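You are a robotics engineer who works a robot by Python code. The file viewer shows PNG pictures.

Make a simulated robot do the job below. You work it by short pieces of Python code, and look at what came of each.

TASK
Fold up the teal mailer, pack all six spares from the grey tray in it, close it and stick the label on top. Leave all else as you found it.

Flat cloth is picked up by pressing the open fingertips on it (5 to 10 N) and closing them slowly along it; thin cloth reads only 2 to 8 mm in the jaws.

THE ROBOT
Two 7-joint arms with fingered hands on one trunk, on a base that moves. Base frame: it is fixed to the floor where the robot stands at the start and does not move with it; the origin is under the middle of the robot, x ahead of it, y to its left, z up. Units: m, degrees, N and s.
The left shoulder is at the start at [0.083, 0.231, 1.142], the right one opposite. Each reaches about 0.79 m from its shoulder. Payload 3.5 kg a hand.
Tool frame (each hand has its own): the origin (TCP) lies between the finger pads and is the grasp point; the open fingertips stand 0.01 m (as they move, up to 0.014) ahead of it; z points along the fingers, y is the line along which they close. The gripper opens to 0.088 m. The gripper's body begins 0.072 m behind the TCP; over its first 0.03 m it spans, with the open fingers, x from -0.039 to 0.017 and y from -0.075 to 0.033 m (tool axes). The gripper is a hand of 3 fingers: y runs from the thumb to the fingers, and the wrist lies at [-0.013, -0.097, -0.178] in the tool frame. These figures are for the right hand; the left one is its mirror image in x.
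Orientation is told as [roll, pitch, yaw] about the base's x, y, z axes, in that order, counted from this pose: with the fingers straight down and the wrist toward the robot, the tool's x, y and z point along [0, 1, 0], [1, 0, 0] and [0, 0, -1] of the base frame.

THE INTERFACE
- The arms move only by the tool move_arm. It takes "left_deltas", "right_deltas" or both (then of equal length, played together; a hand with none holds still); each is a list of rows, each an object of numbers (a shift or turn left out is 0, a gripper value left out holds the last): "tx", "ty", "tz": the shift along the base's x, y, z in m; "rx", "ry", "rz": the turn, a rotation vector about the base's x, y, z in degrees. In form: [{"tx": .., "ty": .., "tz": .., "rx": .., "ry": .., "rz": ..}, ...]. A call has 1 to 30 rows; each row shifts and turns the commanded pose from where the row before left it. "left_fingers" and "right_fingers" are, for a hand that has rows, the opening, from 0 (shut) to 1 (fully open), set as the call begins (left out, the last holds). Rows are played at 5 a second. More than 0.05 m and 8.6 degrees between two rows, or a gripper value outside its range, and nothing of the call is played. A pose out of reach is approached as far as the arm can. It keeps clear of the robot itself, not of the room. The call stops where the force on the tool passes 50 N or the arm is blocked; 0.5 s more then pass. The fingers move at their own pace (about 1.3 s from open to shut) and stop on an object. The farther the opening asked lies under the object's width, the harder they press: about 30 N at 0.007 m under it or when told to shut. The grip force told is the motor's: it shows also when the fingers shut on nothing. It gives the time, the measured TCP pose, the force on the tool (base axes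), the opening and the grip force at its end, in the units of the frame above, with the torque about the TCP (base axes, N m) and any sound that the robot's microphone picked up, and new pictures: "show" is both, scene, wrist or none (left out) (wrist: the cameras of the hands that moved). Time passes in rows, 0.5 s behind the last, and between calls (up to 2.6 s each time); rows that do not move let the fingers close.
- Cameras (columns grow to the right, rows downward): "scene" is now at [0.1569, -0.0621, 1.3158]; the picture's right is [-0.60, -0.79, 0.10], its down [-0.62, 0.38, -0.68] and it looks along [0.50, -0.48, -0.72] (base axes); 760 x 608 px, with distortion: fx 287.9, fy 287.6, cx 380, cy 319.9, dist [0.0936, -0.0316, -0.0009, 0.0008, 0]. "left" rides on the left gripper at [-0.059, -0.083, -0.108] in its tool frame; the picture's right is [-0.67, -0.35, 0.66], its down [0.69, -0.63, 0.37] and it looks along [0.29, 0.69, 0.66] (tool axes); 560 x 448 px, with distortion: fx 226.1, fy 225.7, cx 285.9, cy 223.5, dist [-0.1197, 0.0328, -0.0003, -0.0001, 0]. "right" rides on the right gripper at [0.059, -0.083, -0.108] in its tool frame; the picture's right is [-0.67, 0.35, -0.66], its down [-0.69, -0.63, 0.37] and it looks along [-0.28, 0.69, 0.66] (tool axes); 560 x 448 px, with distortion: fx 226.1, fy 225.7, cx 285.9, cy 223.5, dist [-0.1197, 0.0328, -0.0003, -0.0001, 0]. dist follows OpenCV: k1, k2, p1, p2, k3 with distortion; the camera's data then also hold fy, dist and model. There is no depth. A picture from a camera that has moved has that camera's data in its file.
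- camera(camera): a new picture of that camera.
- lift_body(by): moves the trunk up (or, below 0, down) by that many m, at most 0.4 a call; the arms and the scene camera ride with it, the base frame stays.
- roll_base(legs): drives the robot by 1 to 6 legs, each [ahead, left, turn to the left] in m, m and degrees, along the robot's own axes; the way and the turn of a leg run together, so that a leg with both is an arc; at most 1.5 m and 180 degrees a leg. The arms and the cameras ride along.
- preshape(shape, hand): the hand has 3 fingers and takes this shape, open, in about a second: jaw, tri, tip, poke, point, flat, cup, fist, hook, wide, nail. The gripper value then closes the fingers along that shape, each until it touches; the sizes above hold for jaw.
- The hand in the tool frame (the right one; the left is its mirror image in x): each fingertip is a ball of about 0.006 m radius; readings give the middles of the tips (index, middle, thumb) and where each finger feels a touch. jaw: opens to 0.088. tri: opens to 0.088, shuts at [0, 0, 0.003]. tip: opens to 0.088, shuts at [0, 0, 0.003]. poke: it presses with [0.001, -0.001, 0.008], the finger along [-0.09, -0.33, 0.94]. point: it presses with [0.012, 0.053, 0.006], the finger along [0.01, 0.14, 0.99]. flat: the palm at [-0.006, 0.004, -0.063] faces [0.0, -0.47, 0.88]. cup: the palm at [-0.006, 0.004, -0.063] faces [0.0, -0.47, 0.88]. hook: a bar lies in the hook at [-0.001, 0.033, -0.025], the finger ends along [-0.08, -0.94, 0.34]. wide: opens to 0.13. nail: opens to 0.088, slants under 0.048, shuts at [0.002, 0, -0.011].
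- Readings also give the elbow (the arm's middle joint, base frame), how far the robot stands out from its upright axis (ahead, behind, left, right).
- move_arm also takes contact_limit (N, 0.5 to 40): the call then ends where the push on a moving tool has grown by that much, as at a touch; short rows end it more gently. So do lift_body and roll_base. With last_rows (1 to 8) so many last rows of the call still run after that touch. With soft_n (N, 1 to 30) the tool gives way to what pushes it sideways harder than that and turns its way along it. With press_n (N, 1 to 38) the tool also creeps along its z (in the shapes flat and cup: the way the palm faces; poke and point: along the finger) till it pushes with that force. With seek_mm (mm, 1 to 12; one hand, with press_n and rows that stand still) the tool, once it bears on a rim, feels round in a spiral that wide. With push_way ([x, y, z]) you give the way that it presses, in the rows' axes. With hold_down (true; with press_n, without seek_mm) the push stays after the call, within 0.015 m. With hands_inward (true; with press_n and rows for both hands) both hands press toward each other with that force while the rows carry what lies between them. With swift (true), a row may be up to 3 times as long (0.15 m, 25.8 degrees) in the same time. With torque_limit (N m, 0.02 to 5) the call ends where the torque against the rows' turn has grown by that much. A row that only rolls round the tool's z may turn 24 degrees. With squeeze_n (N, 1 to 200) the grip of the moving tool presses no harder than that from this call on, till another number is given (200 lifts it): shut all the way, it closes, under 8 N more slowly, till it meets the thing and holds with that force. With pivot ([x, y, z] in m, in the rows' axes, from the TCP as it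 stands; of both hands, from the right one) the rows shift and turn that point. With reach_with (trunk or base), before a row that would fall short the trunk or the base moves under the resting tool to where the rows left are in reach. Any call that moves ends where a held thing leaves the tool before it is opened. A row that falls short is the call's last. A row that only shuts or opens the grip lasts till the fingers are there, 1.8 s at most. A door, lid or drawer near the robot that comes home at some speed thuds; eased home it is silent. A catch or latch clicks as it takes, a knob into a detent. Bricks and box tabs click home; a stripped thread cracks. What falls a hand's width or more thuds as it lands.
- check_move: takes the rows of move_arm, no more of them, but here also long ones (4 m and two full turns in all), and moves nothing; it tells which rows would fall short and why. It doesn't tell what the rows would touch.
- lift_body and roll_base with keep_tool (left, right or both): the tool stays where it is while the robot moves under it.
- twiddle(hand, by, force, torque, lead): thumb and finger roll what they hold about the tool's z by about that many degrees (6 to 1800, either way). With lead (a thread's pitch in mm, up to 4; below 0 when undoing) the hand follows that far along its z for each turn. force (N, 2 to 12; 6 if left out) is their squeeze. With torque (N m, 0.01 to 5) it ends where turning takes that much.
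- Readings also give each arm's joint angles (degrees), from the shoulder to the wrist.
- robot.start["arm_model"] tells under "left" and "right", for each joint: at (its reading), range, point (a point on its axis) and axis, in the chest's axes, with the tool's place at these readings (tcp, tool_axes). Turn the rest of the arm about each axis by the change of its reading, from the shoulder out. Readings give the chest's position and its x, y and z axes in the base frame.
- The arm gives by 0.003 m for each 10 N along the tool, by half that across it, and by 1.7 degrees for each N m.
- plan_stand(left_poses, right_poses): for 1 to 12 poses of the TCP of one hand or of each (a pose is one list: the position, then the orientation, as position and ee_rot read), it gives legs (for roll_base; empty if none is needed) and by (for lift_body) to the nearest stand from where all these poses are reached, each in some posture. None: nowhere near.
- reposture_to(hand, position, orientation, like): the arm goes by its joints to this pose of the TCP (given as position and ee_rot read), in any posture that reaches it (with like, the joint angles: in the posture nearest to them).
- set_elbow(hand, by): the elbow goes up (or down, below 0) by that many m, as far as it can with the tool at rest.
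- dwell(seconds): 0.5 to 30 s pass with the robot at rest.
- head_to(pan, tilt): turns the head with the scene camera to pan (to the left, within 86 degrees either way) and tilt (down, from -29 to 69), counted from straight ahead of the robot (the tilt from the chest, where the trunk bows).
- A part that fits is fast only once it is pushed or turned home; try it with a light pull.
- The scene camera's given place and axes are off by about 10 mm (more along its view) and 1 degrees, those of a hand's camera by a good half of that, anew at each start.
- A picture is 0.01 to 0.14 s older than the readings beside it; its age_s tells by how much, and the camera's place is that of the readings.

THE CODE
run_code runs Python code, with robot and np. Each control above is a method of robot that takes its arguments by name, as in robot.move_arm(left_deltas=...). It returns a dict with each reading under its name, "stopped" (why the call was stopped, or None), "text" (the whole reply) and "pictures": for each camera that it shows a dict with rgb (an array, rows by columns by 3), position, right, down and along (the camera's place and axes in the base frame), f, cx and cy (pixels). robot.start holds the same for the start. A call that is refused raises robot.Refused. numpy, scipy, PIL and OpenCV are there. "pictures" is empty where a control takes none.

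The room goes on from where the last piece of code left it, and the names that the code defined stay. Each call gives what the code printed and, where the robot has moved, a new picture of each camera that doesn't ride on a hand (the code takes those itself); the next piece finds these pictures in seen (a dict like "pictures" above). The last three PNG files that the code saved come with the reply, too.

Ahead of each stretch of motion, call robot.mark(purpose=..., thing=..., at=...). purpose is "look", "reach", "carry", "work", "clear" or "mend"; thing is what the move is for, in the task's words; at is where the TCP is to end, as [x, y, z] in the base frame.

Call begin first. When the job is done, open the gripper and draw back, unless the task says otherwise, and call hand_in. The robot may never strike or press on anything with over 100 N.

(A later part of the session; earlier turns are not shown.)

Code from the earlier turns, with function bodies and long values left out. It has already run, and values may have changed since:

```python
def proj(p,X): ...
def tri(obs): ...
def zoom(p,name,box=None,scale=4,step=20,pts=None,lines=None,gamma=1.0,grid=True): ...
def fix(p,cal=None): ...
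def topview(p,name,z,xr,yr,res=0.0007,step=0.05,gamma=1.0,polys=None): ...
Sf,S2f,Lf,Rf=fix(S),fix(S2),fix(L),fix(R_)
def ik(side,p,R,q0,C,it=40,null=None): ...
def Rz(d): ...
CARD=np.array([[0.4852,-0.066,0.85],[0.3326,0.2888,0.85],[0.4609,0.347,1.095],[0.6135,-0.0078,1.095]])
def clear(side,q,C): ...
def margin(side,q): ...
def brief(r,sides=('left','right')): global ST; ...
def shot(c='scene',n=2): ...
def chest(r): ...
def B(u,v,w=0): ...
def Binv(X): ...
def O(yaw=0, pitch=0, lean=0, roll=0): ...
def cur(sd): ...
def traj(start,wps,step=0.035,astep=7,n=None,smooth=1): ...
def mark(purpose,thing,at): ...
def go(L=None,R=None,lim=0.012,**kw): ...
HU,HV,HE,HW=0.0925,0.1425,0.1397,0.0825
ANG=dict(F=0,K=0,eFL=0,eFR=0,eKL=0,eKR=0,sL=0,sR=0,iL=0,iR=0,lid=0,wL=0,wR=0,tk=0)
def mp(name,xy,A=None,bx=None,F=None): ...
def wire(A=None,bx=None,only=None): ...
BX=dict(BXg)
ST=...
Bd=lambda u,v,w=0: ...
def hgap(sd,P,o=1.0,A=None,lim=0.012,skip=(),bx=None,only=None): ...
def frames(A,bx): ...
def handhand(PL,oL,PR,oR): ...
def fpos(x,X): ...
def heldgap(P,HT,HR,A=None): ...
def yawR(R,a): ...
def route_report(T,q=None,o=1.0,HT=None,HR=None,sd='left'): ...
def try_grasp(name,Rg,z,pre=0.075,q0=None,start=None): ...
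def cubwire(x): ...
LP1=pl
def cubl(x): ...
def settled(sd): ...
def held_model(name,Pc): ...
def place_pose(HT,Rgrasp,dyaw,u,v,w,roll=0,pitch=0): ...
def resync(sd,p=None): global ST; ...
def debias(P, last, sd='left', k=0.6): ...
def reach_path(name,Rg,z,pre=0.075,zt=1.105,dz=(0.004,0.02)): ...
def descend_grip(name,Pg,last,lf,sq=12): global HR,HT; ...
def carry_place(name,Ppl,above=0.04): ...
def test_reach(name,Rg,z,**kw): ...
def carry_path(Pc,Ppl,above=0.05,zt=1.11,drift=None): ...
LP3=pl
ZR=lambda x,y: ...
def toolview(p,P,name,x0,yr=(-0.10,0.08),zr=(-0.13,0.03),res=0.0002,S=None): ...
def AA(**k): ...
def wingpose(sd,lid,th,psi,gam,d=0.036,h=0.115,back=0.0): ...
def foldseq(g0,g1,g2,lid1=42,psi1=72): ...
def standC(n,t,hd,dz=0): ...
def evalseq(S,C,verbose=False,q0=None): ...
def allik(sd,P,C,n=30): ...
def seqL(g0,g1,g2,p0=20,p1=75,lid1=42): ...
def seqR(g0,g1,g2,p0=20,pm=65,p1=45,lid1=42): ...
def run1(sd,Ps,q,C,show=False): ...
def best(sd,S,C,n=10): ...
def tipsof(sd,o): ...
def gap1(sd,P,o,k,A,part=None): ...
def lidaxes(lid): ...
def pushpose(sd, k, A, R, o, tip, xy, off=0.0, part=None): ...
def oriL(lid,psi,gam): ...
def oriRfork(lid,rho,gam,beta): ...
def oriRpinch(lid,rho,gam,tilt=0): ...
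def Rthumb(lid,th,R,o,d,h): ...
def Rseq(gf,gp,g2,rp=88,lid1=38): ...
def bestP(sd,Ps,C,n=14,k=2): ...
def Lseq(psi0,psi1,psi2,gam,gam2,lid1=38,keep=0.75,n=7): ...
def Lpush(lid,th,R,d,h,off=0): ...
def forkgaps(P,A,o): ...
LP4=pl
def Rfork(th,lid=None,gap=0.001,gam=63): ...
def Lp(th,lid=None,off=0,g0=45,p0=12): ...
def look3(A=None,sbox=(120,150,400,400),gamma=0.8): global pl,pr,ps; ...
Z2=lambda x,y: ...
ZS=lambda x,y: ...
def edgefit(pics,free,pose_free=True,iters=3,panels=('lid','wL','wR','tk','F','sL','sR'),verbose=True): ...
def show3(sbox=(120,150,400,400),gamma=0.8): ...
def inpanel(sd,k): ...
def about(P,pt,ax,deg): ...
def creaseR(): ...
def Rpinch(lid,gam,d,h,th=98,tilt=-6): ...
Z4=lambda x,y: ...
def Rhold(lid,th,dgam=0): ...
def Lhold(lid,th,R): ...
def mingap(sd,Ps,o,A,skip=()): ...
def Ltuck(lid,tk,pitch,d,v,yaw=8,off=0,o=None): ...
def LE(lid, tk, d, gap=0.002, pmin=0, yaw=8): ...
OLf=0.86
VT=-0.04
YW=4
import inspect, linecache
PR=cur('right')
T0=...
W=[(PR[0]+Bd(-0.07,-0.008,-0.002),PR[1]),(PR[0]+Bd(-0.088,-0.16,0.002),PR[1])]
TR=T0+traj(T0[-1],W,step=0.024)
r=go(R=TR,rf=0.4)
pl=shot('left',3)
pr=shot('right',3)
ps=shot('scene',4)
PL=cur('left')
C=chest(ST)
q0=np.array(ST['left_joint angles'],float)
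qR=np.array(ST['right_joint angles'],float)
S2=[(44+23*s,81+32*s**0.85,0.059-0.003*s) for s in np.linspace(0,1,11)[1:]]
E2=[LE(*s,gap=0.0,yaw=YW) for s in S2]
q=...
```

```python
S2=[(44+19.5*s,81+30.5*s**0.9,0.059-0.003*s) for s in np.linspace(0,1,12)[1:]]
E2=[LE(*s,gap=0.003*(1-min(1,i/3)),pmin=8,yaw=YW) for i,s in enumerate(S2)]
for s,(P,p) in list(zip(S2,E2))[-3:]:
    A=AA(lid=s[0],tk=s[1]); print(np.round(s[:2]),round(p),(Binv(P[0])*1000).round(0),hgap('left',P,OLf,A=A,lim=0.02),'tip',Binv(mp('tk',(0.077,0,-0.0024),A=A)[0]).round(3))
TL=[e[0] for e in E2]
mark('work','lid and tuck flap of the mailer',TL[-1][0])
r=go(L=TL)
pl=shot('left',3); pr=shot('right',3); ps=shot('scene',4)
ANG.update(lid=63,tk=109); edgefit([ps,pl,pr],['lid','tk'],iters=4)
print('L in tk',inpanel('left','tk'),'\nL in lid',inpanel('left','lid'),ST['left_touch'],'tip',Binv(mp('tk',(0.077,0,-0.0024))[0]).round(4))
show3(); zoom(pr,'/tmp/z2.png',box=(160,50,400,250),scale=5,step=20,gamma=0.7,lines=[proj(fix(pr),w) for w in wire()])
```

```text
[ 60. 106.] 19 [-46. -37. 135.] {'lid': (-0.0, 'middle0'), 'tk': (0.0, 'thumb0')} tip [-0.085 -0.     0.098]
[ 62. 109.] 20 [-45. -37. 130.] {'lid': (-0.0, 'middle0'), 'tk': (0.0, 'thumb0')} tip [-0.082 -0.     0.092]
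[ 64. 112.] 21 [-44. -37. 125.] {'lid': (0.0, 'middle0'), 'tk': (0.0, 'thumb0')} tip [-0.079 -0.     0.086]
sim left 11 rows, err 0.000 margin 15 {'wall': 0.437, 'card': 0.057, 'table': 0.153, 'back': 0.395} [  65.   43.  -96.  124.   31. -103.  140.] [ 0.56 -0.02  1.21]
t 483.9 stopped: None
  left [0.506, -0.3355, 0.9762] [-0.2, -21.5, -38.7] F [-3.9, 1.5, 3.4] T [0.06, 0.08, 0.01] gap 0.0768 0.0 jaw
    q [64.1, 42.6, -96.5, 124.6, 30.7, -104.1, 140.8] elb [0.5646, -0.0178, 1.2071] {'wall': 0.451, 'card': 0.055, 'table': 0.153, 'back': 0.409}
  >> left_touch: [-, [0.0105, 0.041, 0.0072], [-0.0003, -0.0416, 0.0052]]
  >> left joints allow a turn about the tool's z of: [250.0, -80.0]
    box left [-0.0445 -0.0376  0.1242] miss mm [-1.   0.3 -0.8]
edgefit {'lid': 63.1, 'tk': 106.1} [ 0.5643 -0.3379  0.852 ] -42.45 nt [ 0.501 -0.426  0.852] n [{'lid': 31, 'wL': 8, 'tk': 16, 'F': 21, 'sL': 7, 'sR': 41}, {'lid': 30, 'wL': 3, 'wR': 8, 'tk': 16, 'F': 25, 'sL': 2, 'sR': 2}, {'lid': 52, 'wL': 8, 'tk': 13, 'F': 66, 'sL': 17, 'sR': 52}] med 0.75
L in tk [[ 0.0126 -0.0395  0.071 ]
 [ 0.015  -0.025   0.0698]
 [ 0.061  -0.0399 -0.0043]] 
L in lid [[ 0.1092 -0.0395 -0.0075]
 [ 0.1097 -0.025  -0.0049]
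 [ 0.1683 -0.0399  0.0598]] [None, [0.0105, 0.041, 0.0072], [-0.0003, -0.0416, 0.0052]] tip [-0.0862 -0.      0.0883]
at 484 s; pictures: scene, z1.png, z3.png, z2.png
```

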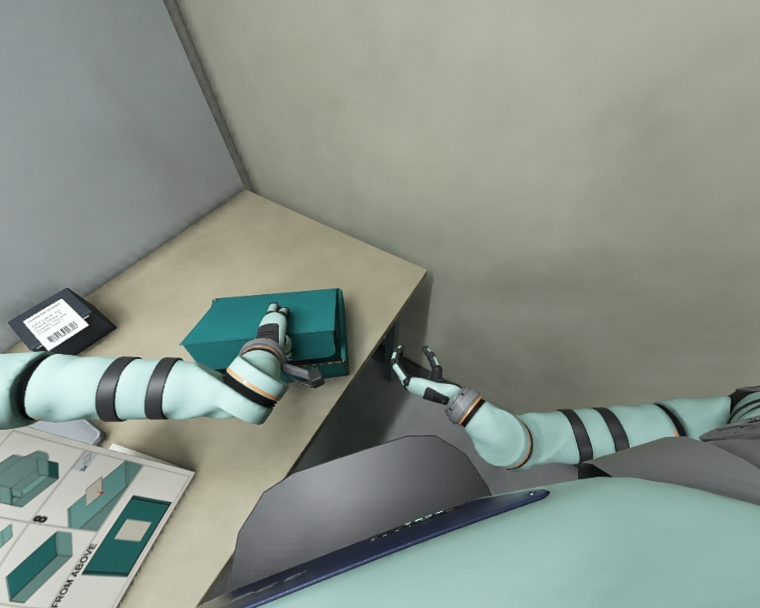

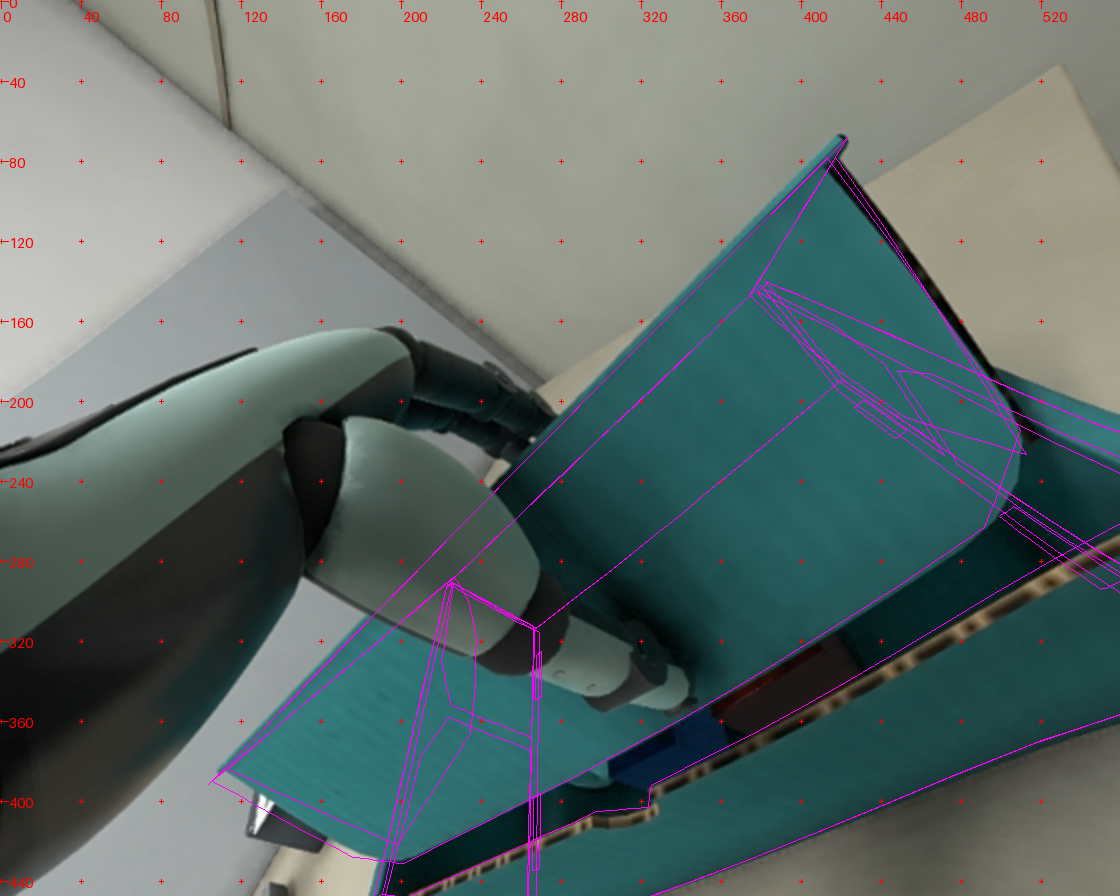

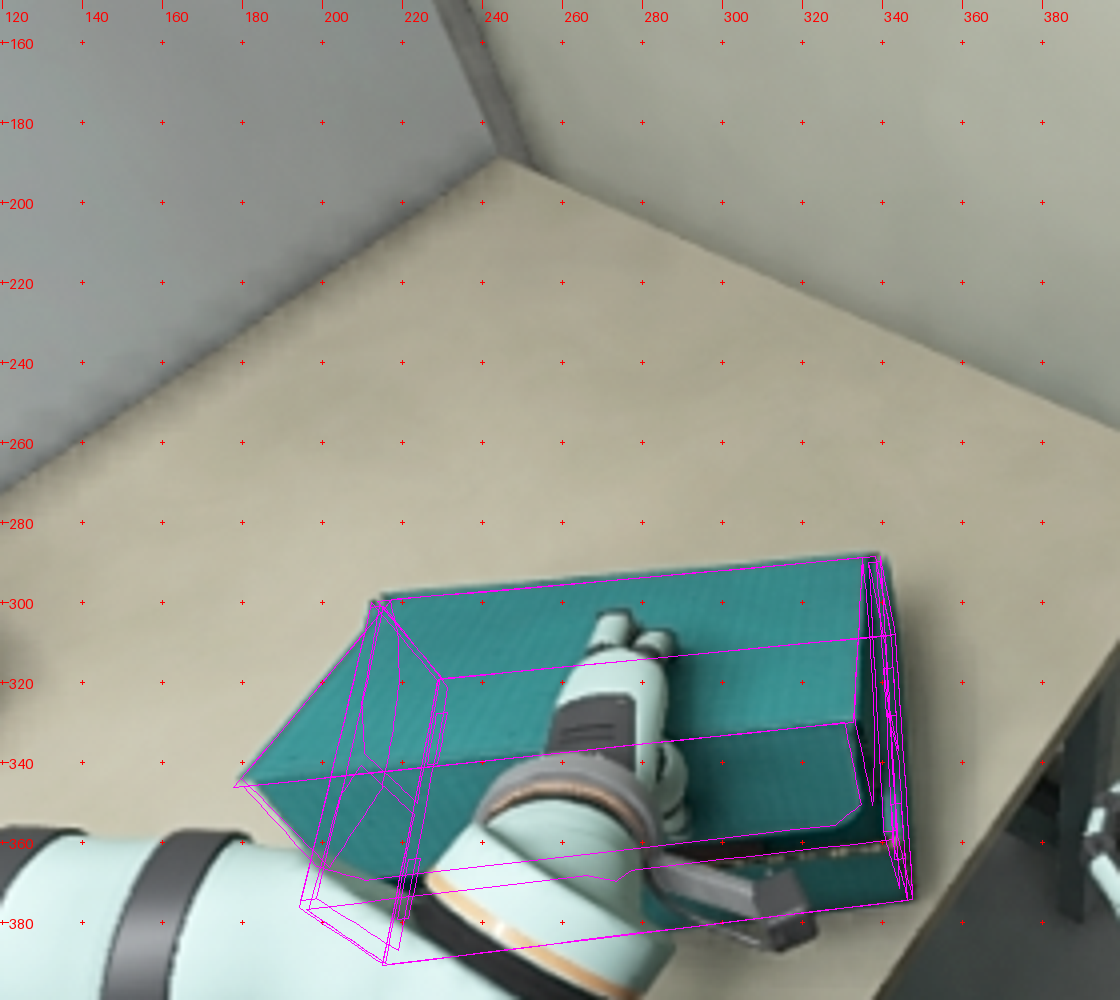

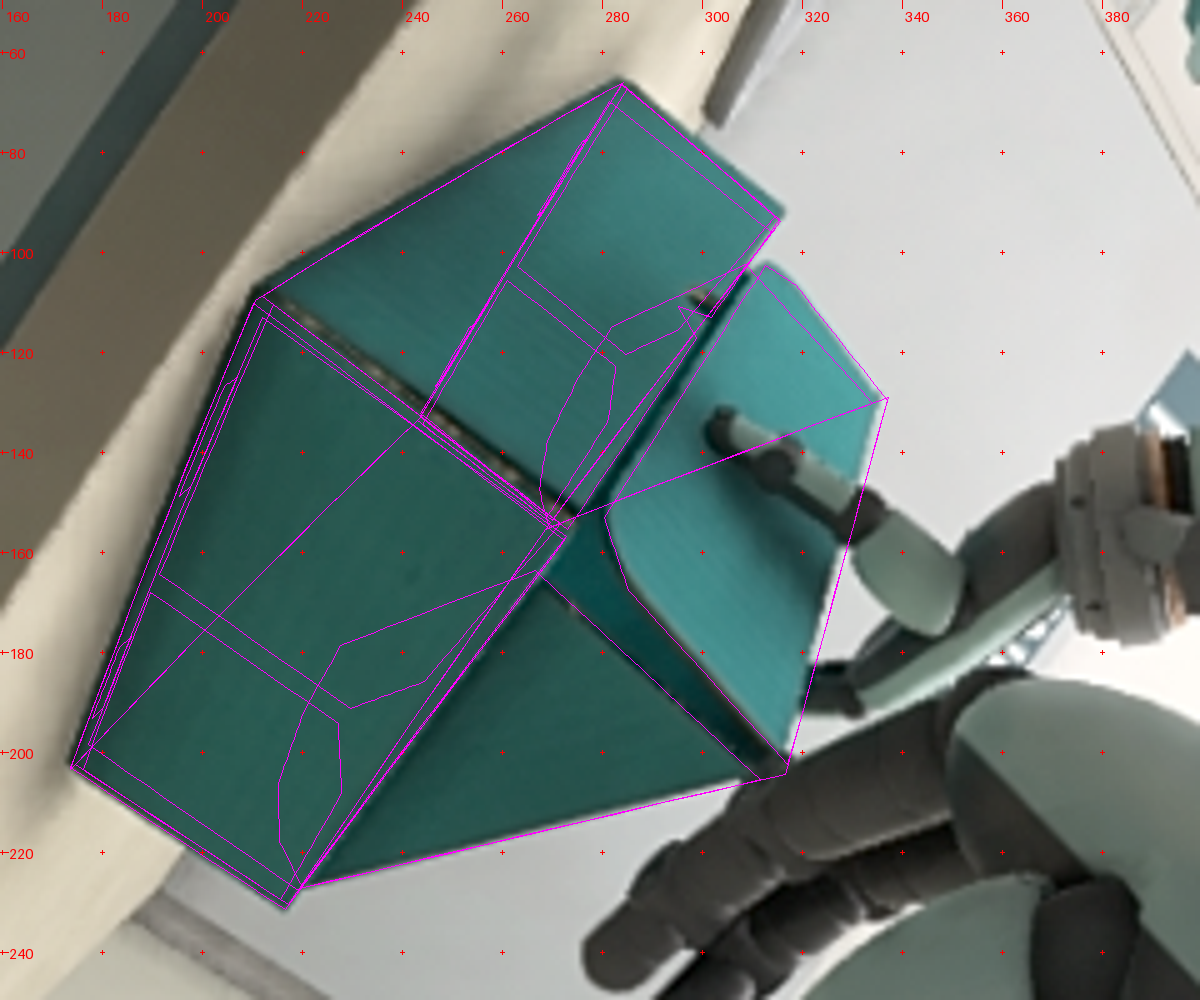

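```python
PL=cur('left'); C=chest(ST); q0=np.array(ST['left_joint angles'],float)
FT=np.array(ST['left_fingertips']); print(FT,[Binv(PL[0]+PL[1]@t).round(4) for t in FT])
X1=tri([(fix(pr),(282,151)),(fix(pl),(493,263))]); print('tuck tip corner',X1 if not isinstance(X1,tuple) else (Binv(X1[0]),X1[1:]))
try: print(Binv(X1))
except Exception as e: pass
t=tipsof('left',OLf); fm=t['middle']; Xf=Binv(PL[0]+PL[1]@fm); H=np.array([HU,Xf[1],0.0825])
d0=Xf-H; rr=np.hypot(d0[0],d0[2]); a0=np.degrees(np.arctan2(-d0[0],d0[2])); off=np.degrees(np.arcsin(0.0084/rr)); print('lid by finger',a0+off,rr)
def Lclose(lid,pitch):
    a=np.radians(lid-off); X=H+rr*np.array([-np.sin(a),0,np.cos(a)]); R=O(YW,pitch); return (B(*X)-R@fm,R)
lids=[65.5,67,68.7,70.7,73,75.5,78,80.5,83,85.3,87.3,89,90.5,92]; TL=[]; q=q0
for l in lids:
    p=22.0
    while Binv(Lclose(l,p)[0]+Lclose(l,p)[1]@t['thumb'])[2]<0.096: p-=0.1
    P=Lclose(l,p); TL.append(P); q,e=ik('left',*P,q,C)
    tk=min(range(80,120),key=lambda k:abs(Binv(mp('tk',(0.077,0,-0.0024),A=AA(lid=l,tk=k))[0])[0]+0.0925))
    print(l,round(p,1),tk,Binv(P[0]).round(3),'th',Binv(P[0]+P[1]@t['thumb']).round(3),q.round(0),round(margin('left',q)),round(clear('left',q,C)['card'],3),hgap('left',P,OLf,A=AA(lid=l,tk=tk),lim=0.012))
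```

```text
[[-0.0047  0.0444  0.0025]
 [ 0.0099  0.043   0.0042]
 [ 0.0004 -0.045   0.0036]] [array([-0.0022, -0.0395,  0.1382]), array([-0.0038, -0.025 ,  0.136 ]), array([-0.0852, -0.0399,  0.1044])]
tuck tip corner (array([-0.0858, -0.1115,  0.0887]), ([1.1, 3.5],))
lid by finger 64.48212607686571 0.11112845073007781
65.5 22.0 101 [-0.045 -0.038  0.122] th [-0.085 -0.041  0.104] [  64.   42.  -97.  124.   30. -104.  141.] 20 0.053 {'lid': (0.8, 'middle0'), 'tk': (-6.9, 'thumb5')}
67 22.0 101 [-0.047 -0.038  0.12 ] th [-0.086 -0.041  0.101] [  64.   42.  -97.  123.   30. -104.  141.] 21 0.052 {'lid': (0.7, 'middle0'), 'tk': (-6.9, 'thumb0')}
68.7 22.0 101 [-0.048 -0.038  0.117] th [-0.088 -0.041  0.098] [  63.   42.  -97.  123.   29. -104.  141.] 21 0.05 {'F': (10.7, 'thumb0'), 'lid': (0.7, 'middle0'), 'tk': (-6.1, 'thumb0')}
70.7 21.1 101 [-0.05  -0.038  0.114] th [-0.09  -0.041  0.096] [  63.   42.  -97.  123.   30. -104.  141.] 21 0.05 {'F': (7.9, 'thumb0'), 'lid': (0.7, 'middle0'), 'tk': (-3.9, 'thumb0')}
73 18.3 100 [-0.052 -0.038  0.112] th [-0.093 -0.041  0.096] [  64.   42.  -97.  123.   33. -102.  140.] 21 0.054 {'F': (7.3, 'thumb0'), 'lid': (0.7, 'middle0'), 'tk': (-1.2, 'thumb0')}
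75.5 15.2 99 [-0.055 -0.038  0.109] th [-0.096 -0.041  0.096] [  65.   42.  -96.  123.   36. -100.  138.] 21 0.058 {'F': (7.5, 'thumb0'), 'lid': (0.7, 'middle0'), 'tk': (1.4, 'thumb0')}
78 12.0 98 [-0.057 -0.038  0.107] th [-0.099 -0.041  0.096] [ 66.  43. -96. 123.  40. -98. 137.] 21 0.063 {'F': (8.2, 'thumb0'), 'lid': (0.7, 'middle0'), 'tk': (2.5, 'thumb20')}
80.5 8.9 97 [-0.058 -0.038  0.105] th [-0.101 -0.041  0.096] [ 67.  43. -95. 122.  43. -96. 135.] 22 0.068 {'F': (9.0, 'thumb0'), 'lid': (0.7, 'middle0'), 'tk': (3.3, 'thumb15')}
83 5.8 95 [-0.059 -0.038  0.102] th [-0.102 -0.041  0.096] [ 68.  43. -95. 121.  46. -93. 133.] 23 0.072 {'F': (9.7, 'thumb0'), 'lid': (0.6, 'middle0'), 'tk': (4.7, 'thumb10')}
85.3 2.9 93 [-0.06  -0.038  0.1  ] th [-0.103 -0.041  0.096] [ 69.  43. -95. 120.  49. -91. 130.] 24 0.076 {'F': (10.3, 'thumb0'), 'lid': (0.6, 'middle0'), 'tk': (6.4, 'thumb5')}
87.3 0.4 91 [-0.061 -0.038  0.098] th [-0.104 -0.041  0.096] [ 70.  43. -94. 119.  52. -89. 128.] 25 0.08 {'F': (10.6, 'thumb0'), 'lid': (0.6, 'middle0'), 'tk': (8.1, 'thumb0')}
89 -1.8 90 [-0.061 -0.038  0.097] th [-0.104 -0.041  0.096] [ 70.  43. -94. 118.  55. -87. 126.] 26 0.083 {'F': (10.9, 'thumb0'), 'lid': (0.6, 'middle0'), 'tk': (11.0, 'thumb0')}
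90.5 -3.7 88 [-0.061 -0.038  0.095] th [-0.104 -0.041  0.096] [ 71.  43. -94. 117.  57. -86. 125.] 27 0.085 {'F': (10.9, 'thumb0'), 'lid': (0.6, 'index0')}
92 -5.6 87 [-0.061 -0.038  0.094] th [-0.104 -0.041  0.096] [ 71.  43. -94. 116.  59. -84. 123.] 28 0.087 {'F': (10.8, 'thumb0'), 'lid': (0.5, 'index0')}
at 484 s; pictures: none, as the robot has not moved
```

```python
sh=[0.002,0.003,0.003,0.002,0.001]+[0]*9
TL2=[(P[0]+Bd(s,0,0),P[1]) for P,s in zip(TL,sh)]
mark('work','lid of the mailer',TL2[-1][0])
r=go(L=TL2,contact_limit=9)
pl=shot('left',3); pr=shot('right',3); ps=shot('scene',4)
FT=np.array(ST['left_fingertips']); PL=cur('left'); print([Binv(PL[0]+PL[1]@t).round(4) for t in FT])
ANG.update(lid=90,tk=90)
show3(); zoom(pr,'/tmp/z2.png',box=(160,50,400,250),scale=5,step=20,gamma=0.7)
```

```text
sim left 14 rows, err 0.000 margin 21 {'wall': 0.432, 'card': 0.051, 'table': 0.139, 'back': 0.404} [ 71.  43. -94. 116.  59. -84. 123.] [ 0.57 -0.03  1.24]
t 487.1 stopped: None
  left [0.4966, -0.3259, 0.9464] [0.2, 5.0, -38.6] F [0.1, 1.7, 5.8] T [-0.12, -0.2, 0.03] gap 0.0749 0.1 jaw
    q [71.2, 43.3, -94.1, 116.7, 58.1, -84.9, 123.4] elb [0.575, -0.0345, 1.245] {'wall': 0.434, 'card': 0.088, 'table': 0.141, 'back': 0.404}
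  >> left_touch: [-, [0.0064, 0.0433, 0.0101], -]
  >> left joints allow a turn about the tool's z of: [60.0, -40.0]
    box left [-0.0581 -0.0369  0.0944] miss mm [ 2.8 -1.1  0.6]
[array([-0.0154, -0.0386,  0.0868]), array([-0.0186, -0.0246,  0.0871]), array([-0.1022, -0.0401,  0.0968])]
at 487 s; pictures: scene, z1.png, z3.png, z2.png
```

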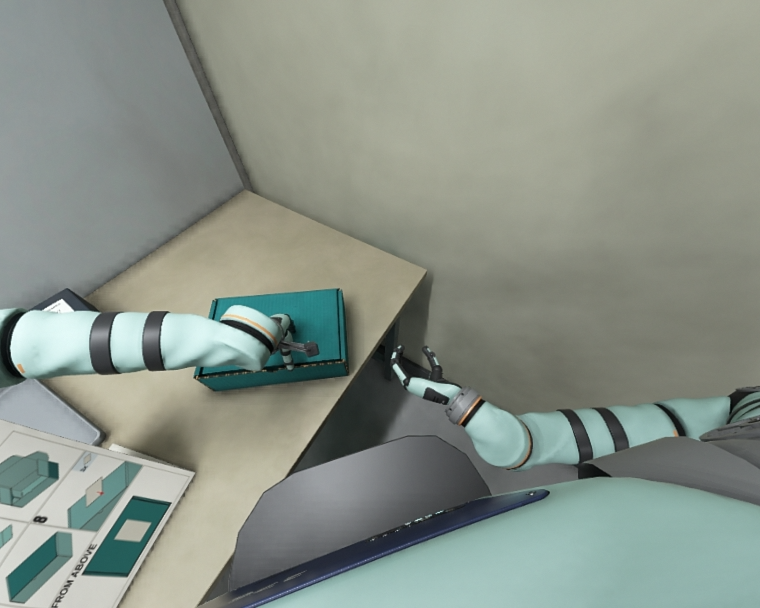

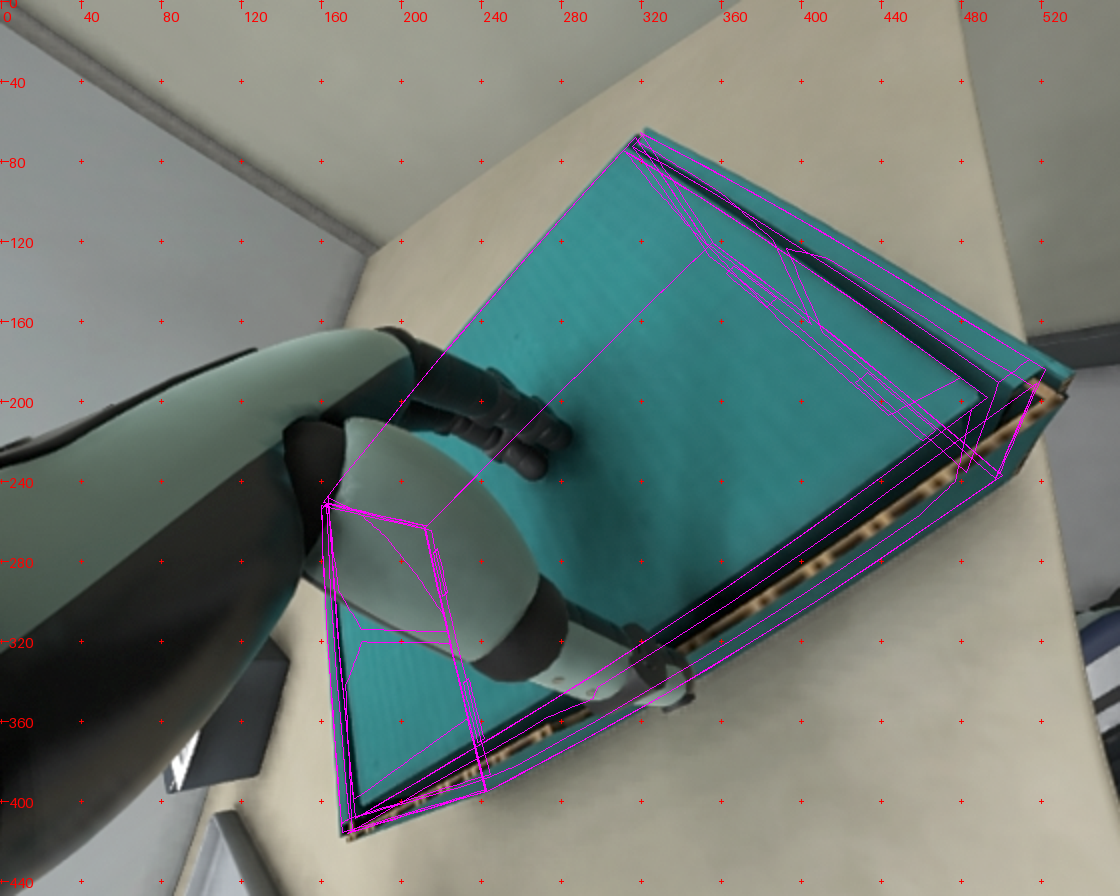

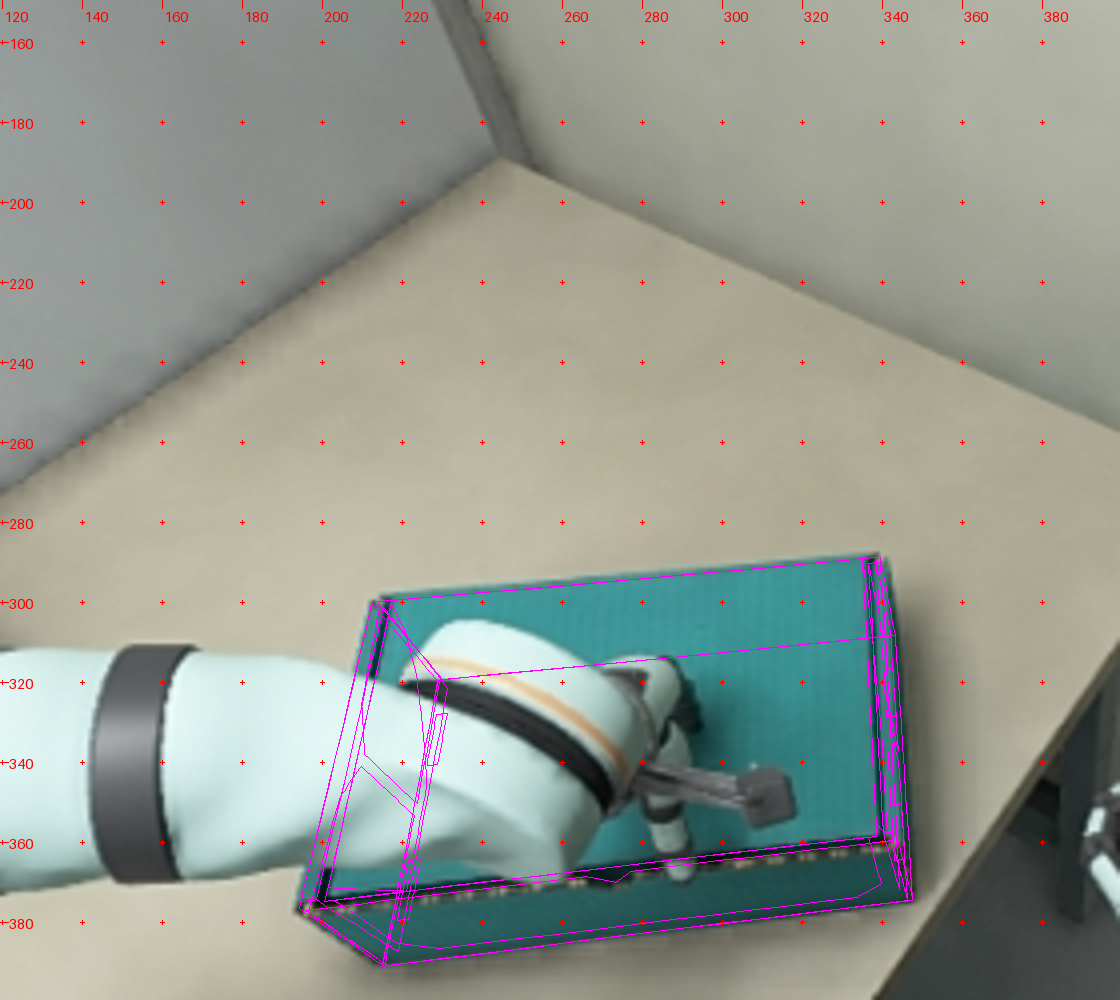

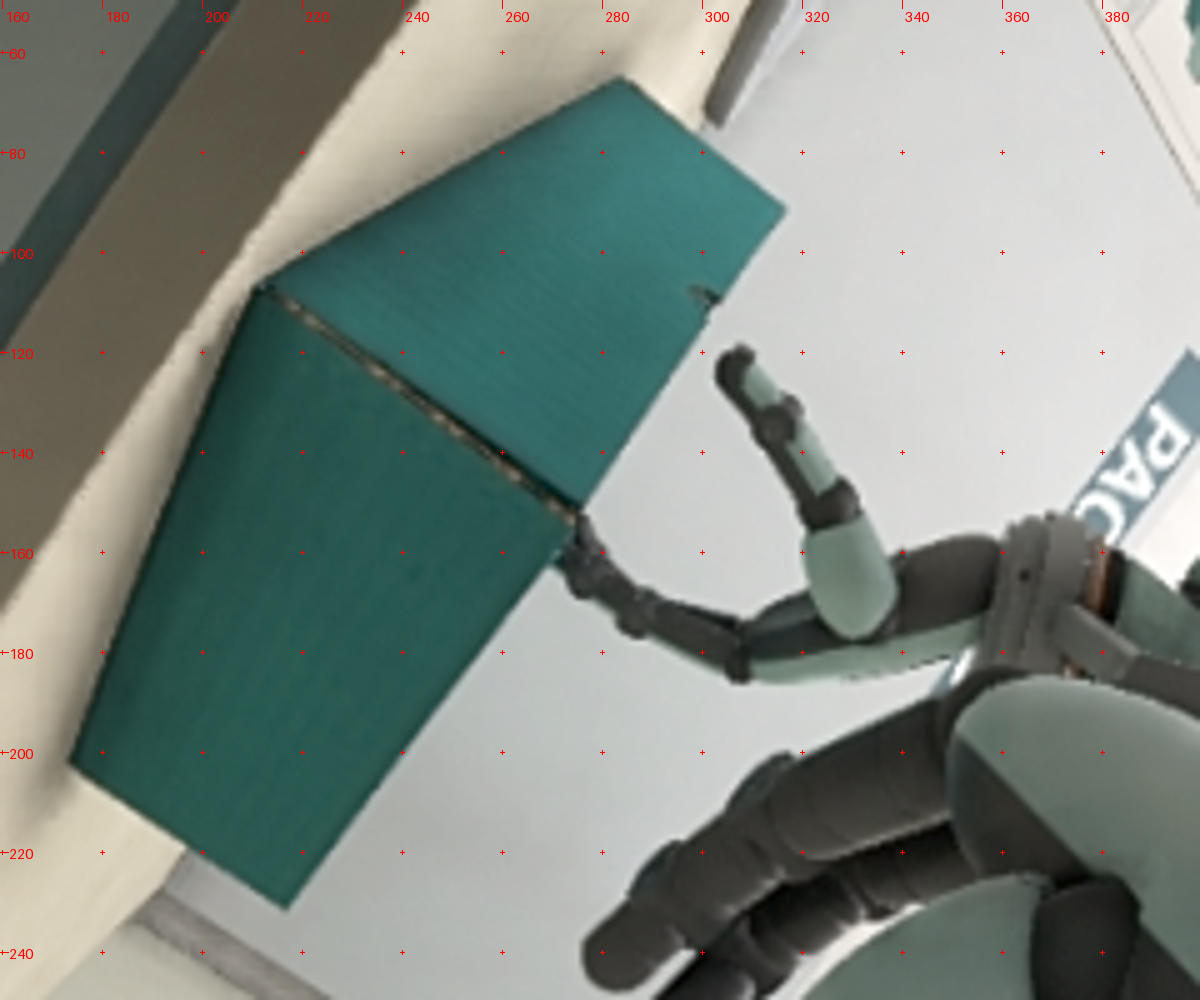

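```python
for nm in ('LP1','LP3','LP4','TP1'):
    p=globals()[nm]; print(nm,p.get('cam'),np.round(p['position'],3),p['rgb'].shape, proj(fix(p),np.array([[0.875,-0.095,0.922],[0.991,-0.088,0.922],[0.875,-0.02,0.922],[0.991,-0.013,0.922]])).round(0).tolist())
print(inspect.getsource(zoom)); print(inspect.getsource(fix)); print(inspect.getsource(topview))
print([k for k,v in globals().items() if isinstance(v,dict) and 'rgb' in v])
```

```text
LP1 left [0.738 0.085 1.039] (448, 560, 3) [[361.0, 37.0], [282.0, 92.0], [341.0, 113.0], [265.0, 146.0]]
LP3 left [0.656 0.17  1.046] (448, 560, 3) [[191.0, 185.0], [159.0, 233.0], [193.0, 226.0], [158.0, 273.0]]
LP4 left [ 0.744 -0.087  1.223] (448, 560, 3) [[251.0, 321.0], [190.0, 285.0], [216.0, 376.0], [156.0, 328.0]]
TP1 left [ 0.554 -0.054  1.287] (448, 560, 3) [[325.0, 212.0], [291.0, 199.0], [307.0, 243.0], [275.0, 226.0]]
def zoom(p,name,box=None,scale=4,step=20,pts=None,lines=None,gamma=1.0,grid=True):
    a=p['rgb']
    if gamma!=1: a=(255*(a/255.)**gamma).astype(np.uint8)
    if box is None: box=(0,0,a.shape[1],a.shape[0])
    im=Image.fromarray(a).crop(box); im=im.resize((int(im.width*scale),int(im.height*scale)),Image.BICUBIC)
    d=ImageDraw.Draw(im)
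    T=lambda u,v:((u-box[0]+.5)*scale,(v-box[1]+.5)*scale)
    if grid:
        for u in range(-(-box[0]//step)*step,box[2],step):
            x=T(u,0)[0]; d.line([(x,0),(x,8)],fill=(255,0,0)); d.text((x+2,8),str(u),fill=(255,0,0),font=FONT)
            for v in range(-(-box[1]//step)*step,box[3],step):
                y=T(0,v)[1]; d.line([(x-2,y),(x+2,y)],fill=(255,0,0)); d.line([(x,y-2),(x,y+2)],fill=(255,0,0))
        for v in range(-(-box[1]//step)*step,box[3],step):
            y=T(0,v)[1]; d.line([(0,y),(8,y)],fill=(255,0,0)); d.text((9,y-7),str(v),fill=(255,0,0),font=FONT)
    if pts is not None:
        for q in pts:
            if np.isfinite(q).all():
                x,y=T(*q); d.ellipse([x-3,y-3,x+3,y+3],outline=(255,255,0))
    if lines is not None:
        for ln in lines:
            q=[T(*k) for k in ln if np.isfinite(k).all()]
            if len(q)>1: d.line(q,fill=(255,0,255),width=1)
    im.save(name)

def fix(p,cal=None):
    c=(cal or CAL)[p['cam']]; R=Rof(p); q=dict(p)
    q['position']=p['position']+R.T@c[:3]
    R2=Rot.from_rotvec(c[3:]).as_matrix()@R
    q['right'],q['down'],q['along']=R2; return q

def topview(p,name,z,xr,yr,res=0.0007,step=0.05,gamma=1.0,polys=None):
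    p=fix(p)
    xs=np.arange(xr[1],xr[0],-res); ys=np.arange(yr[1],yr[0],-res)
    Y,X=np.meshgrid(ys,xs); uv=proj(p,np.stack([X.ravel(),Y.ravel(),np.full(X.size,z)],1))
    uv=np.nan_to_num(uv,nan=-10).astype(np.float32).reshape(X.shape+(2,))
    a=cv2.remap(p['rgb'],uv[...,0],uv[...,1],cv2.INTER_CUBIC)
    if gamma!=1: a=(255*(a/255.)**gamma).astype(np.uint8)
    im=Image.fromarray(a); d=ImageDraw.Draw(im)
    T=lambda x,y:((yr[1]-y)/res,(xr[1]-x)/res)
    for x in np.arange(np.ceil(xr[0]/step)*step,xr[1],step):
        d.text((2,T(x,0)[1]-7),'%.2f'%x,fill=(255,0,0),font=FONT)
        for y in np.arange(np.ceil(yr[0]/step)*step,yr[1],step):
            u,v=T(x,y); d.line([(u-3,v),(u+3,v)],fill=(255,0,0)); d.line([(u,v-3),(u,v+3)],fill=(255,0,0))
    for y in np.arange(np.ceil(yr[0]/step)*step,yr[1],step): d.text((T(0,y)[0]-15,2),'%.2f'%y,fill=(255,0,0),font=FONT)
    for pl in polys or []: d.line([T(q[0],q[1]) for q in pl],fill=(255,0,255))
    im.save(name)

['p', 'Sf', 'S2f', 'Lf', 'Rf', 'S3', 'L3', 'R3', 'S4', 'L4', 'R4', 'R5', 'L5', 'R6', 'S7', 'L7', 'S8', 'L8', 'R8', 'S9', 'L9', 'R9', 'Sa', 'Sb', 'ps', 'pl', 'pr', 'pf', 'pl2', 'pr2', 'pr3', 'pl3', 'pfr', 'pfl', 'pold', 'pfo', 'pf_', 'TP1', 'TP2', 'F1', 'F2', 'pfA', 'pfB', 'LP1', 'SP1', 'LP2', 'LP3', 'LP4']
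at 487 s; pictures: none, as the robot has not moved
```

```python
zoom(LP1,'/tmp/z1.png',box=(220,0,420,200),scale=5.5,step=20,gamma=0.7)
zoom(LP3,'/tmp/z2.png',box=(130,160,250,300),scale=8,step=20,gamma=0.7)
zoom(LP4,'/tmp/z3.png',box=(120,255,300,410),scale=6,step=20,gamma=0.7)
```

```text
at 487 s; pictures: z1.png, z2.png, z3.png
```

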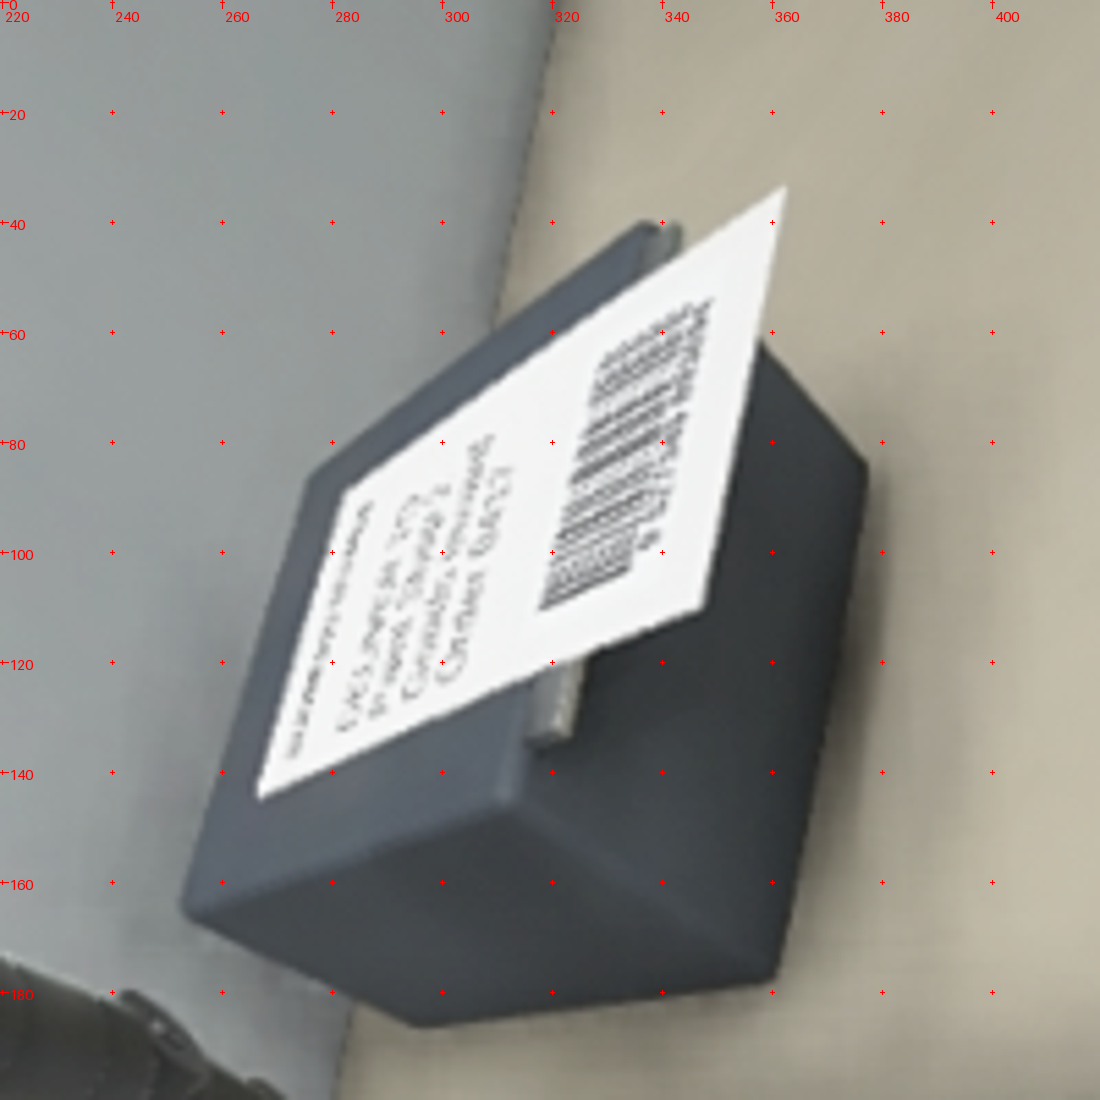

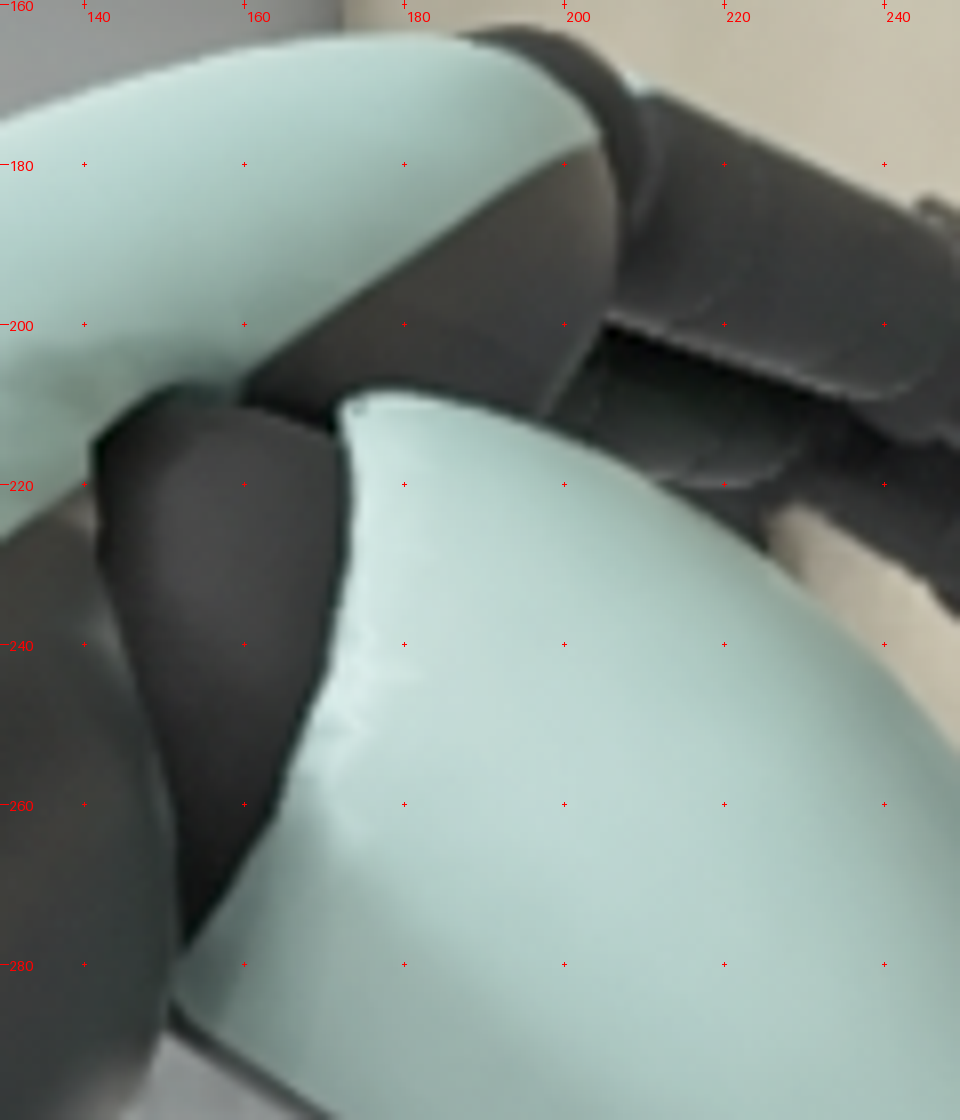

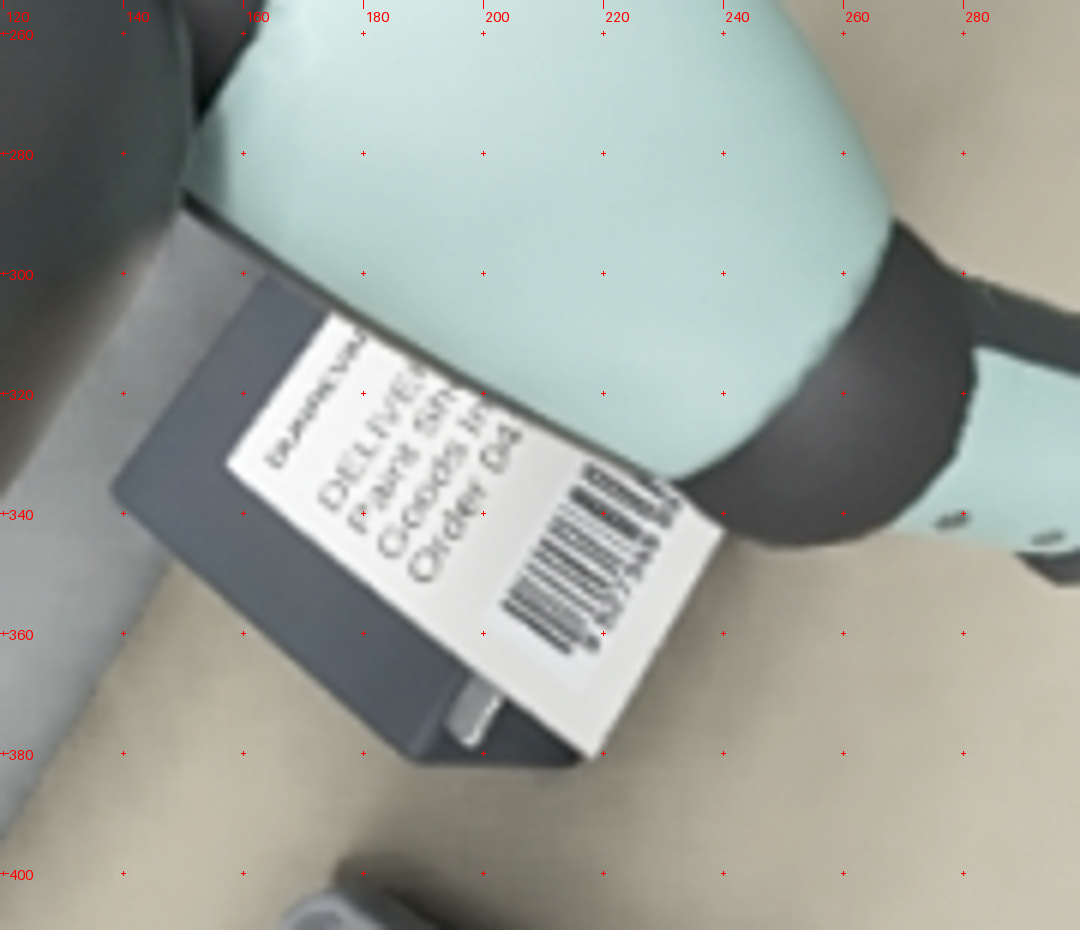

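```python
ps=shot('scene',6)
zoom(ps,'/tmp/z1.png',box=(0,420,210,608),scale=5.5,step=40,gamma=0.9,grid=False)
print(np.round(CARD,3) if not isinstance(CARD,dict) else CARD)
for nm in ('Sf','S2f','S3','S4','Sa','Sb','SP1','S7','S8','S9'):
    p=globals()[nm]; print(nm,np.round(p['position'],3),np.round(p['along'],2))
zoom(Sf,'/tmp/z2.png',scale=1.6,grid=False)
```

```text
[[ 0.485 -0.066  0.85 ]
 [ 0.333  0.289  0.85 ]
 [ 0.461  0.347  1.095]
 [ 0.614 -0.008  1.095]]
Sf [ 0.168 -0.064  1.315] [ 0.52 -0.47 -0.72]
S2f [0.179 0.043 1.314] [ 0.62  0.31 -0.72]
S3 [0.096 0.034 1.497] [ 0.71  0.3  -0.63]
S4 [ 0.199 -0.266  1.468] [ 0.48 -0.2  -0.85]
Sa [ 0.071 -0.294  1.421] [ 0.48 -0.14 -0.87]
Sb [ 0.068 -0.293  1.42 ] [ 0.48 -0.14 -0.86]
SP1 [ 0.154 -0.108  1.474] [ 0.33 -0.41 -0.85]
S7 [ 0.194 -0.265  1.469] [ 0.49 -0.2  -0.85]
S8 [ 0.056 -0.294  1.469] [ 0.5  -0.14 -0.85]
S9 [ 0.068 -0.294  1.42 ] [ 0.48 -0.14 -0.86]
at 487 s; pictures: z1.png, z2.png
```

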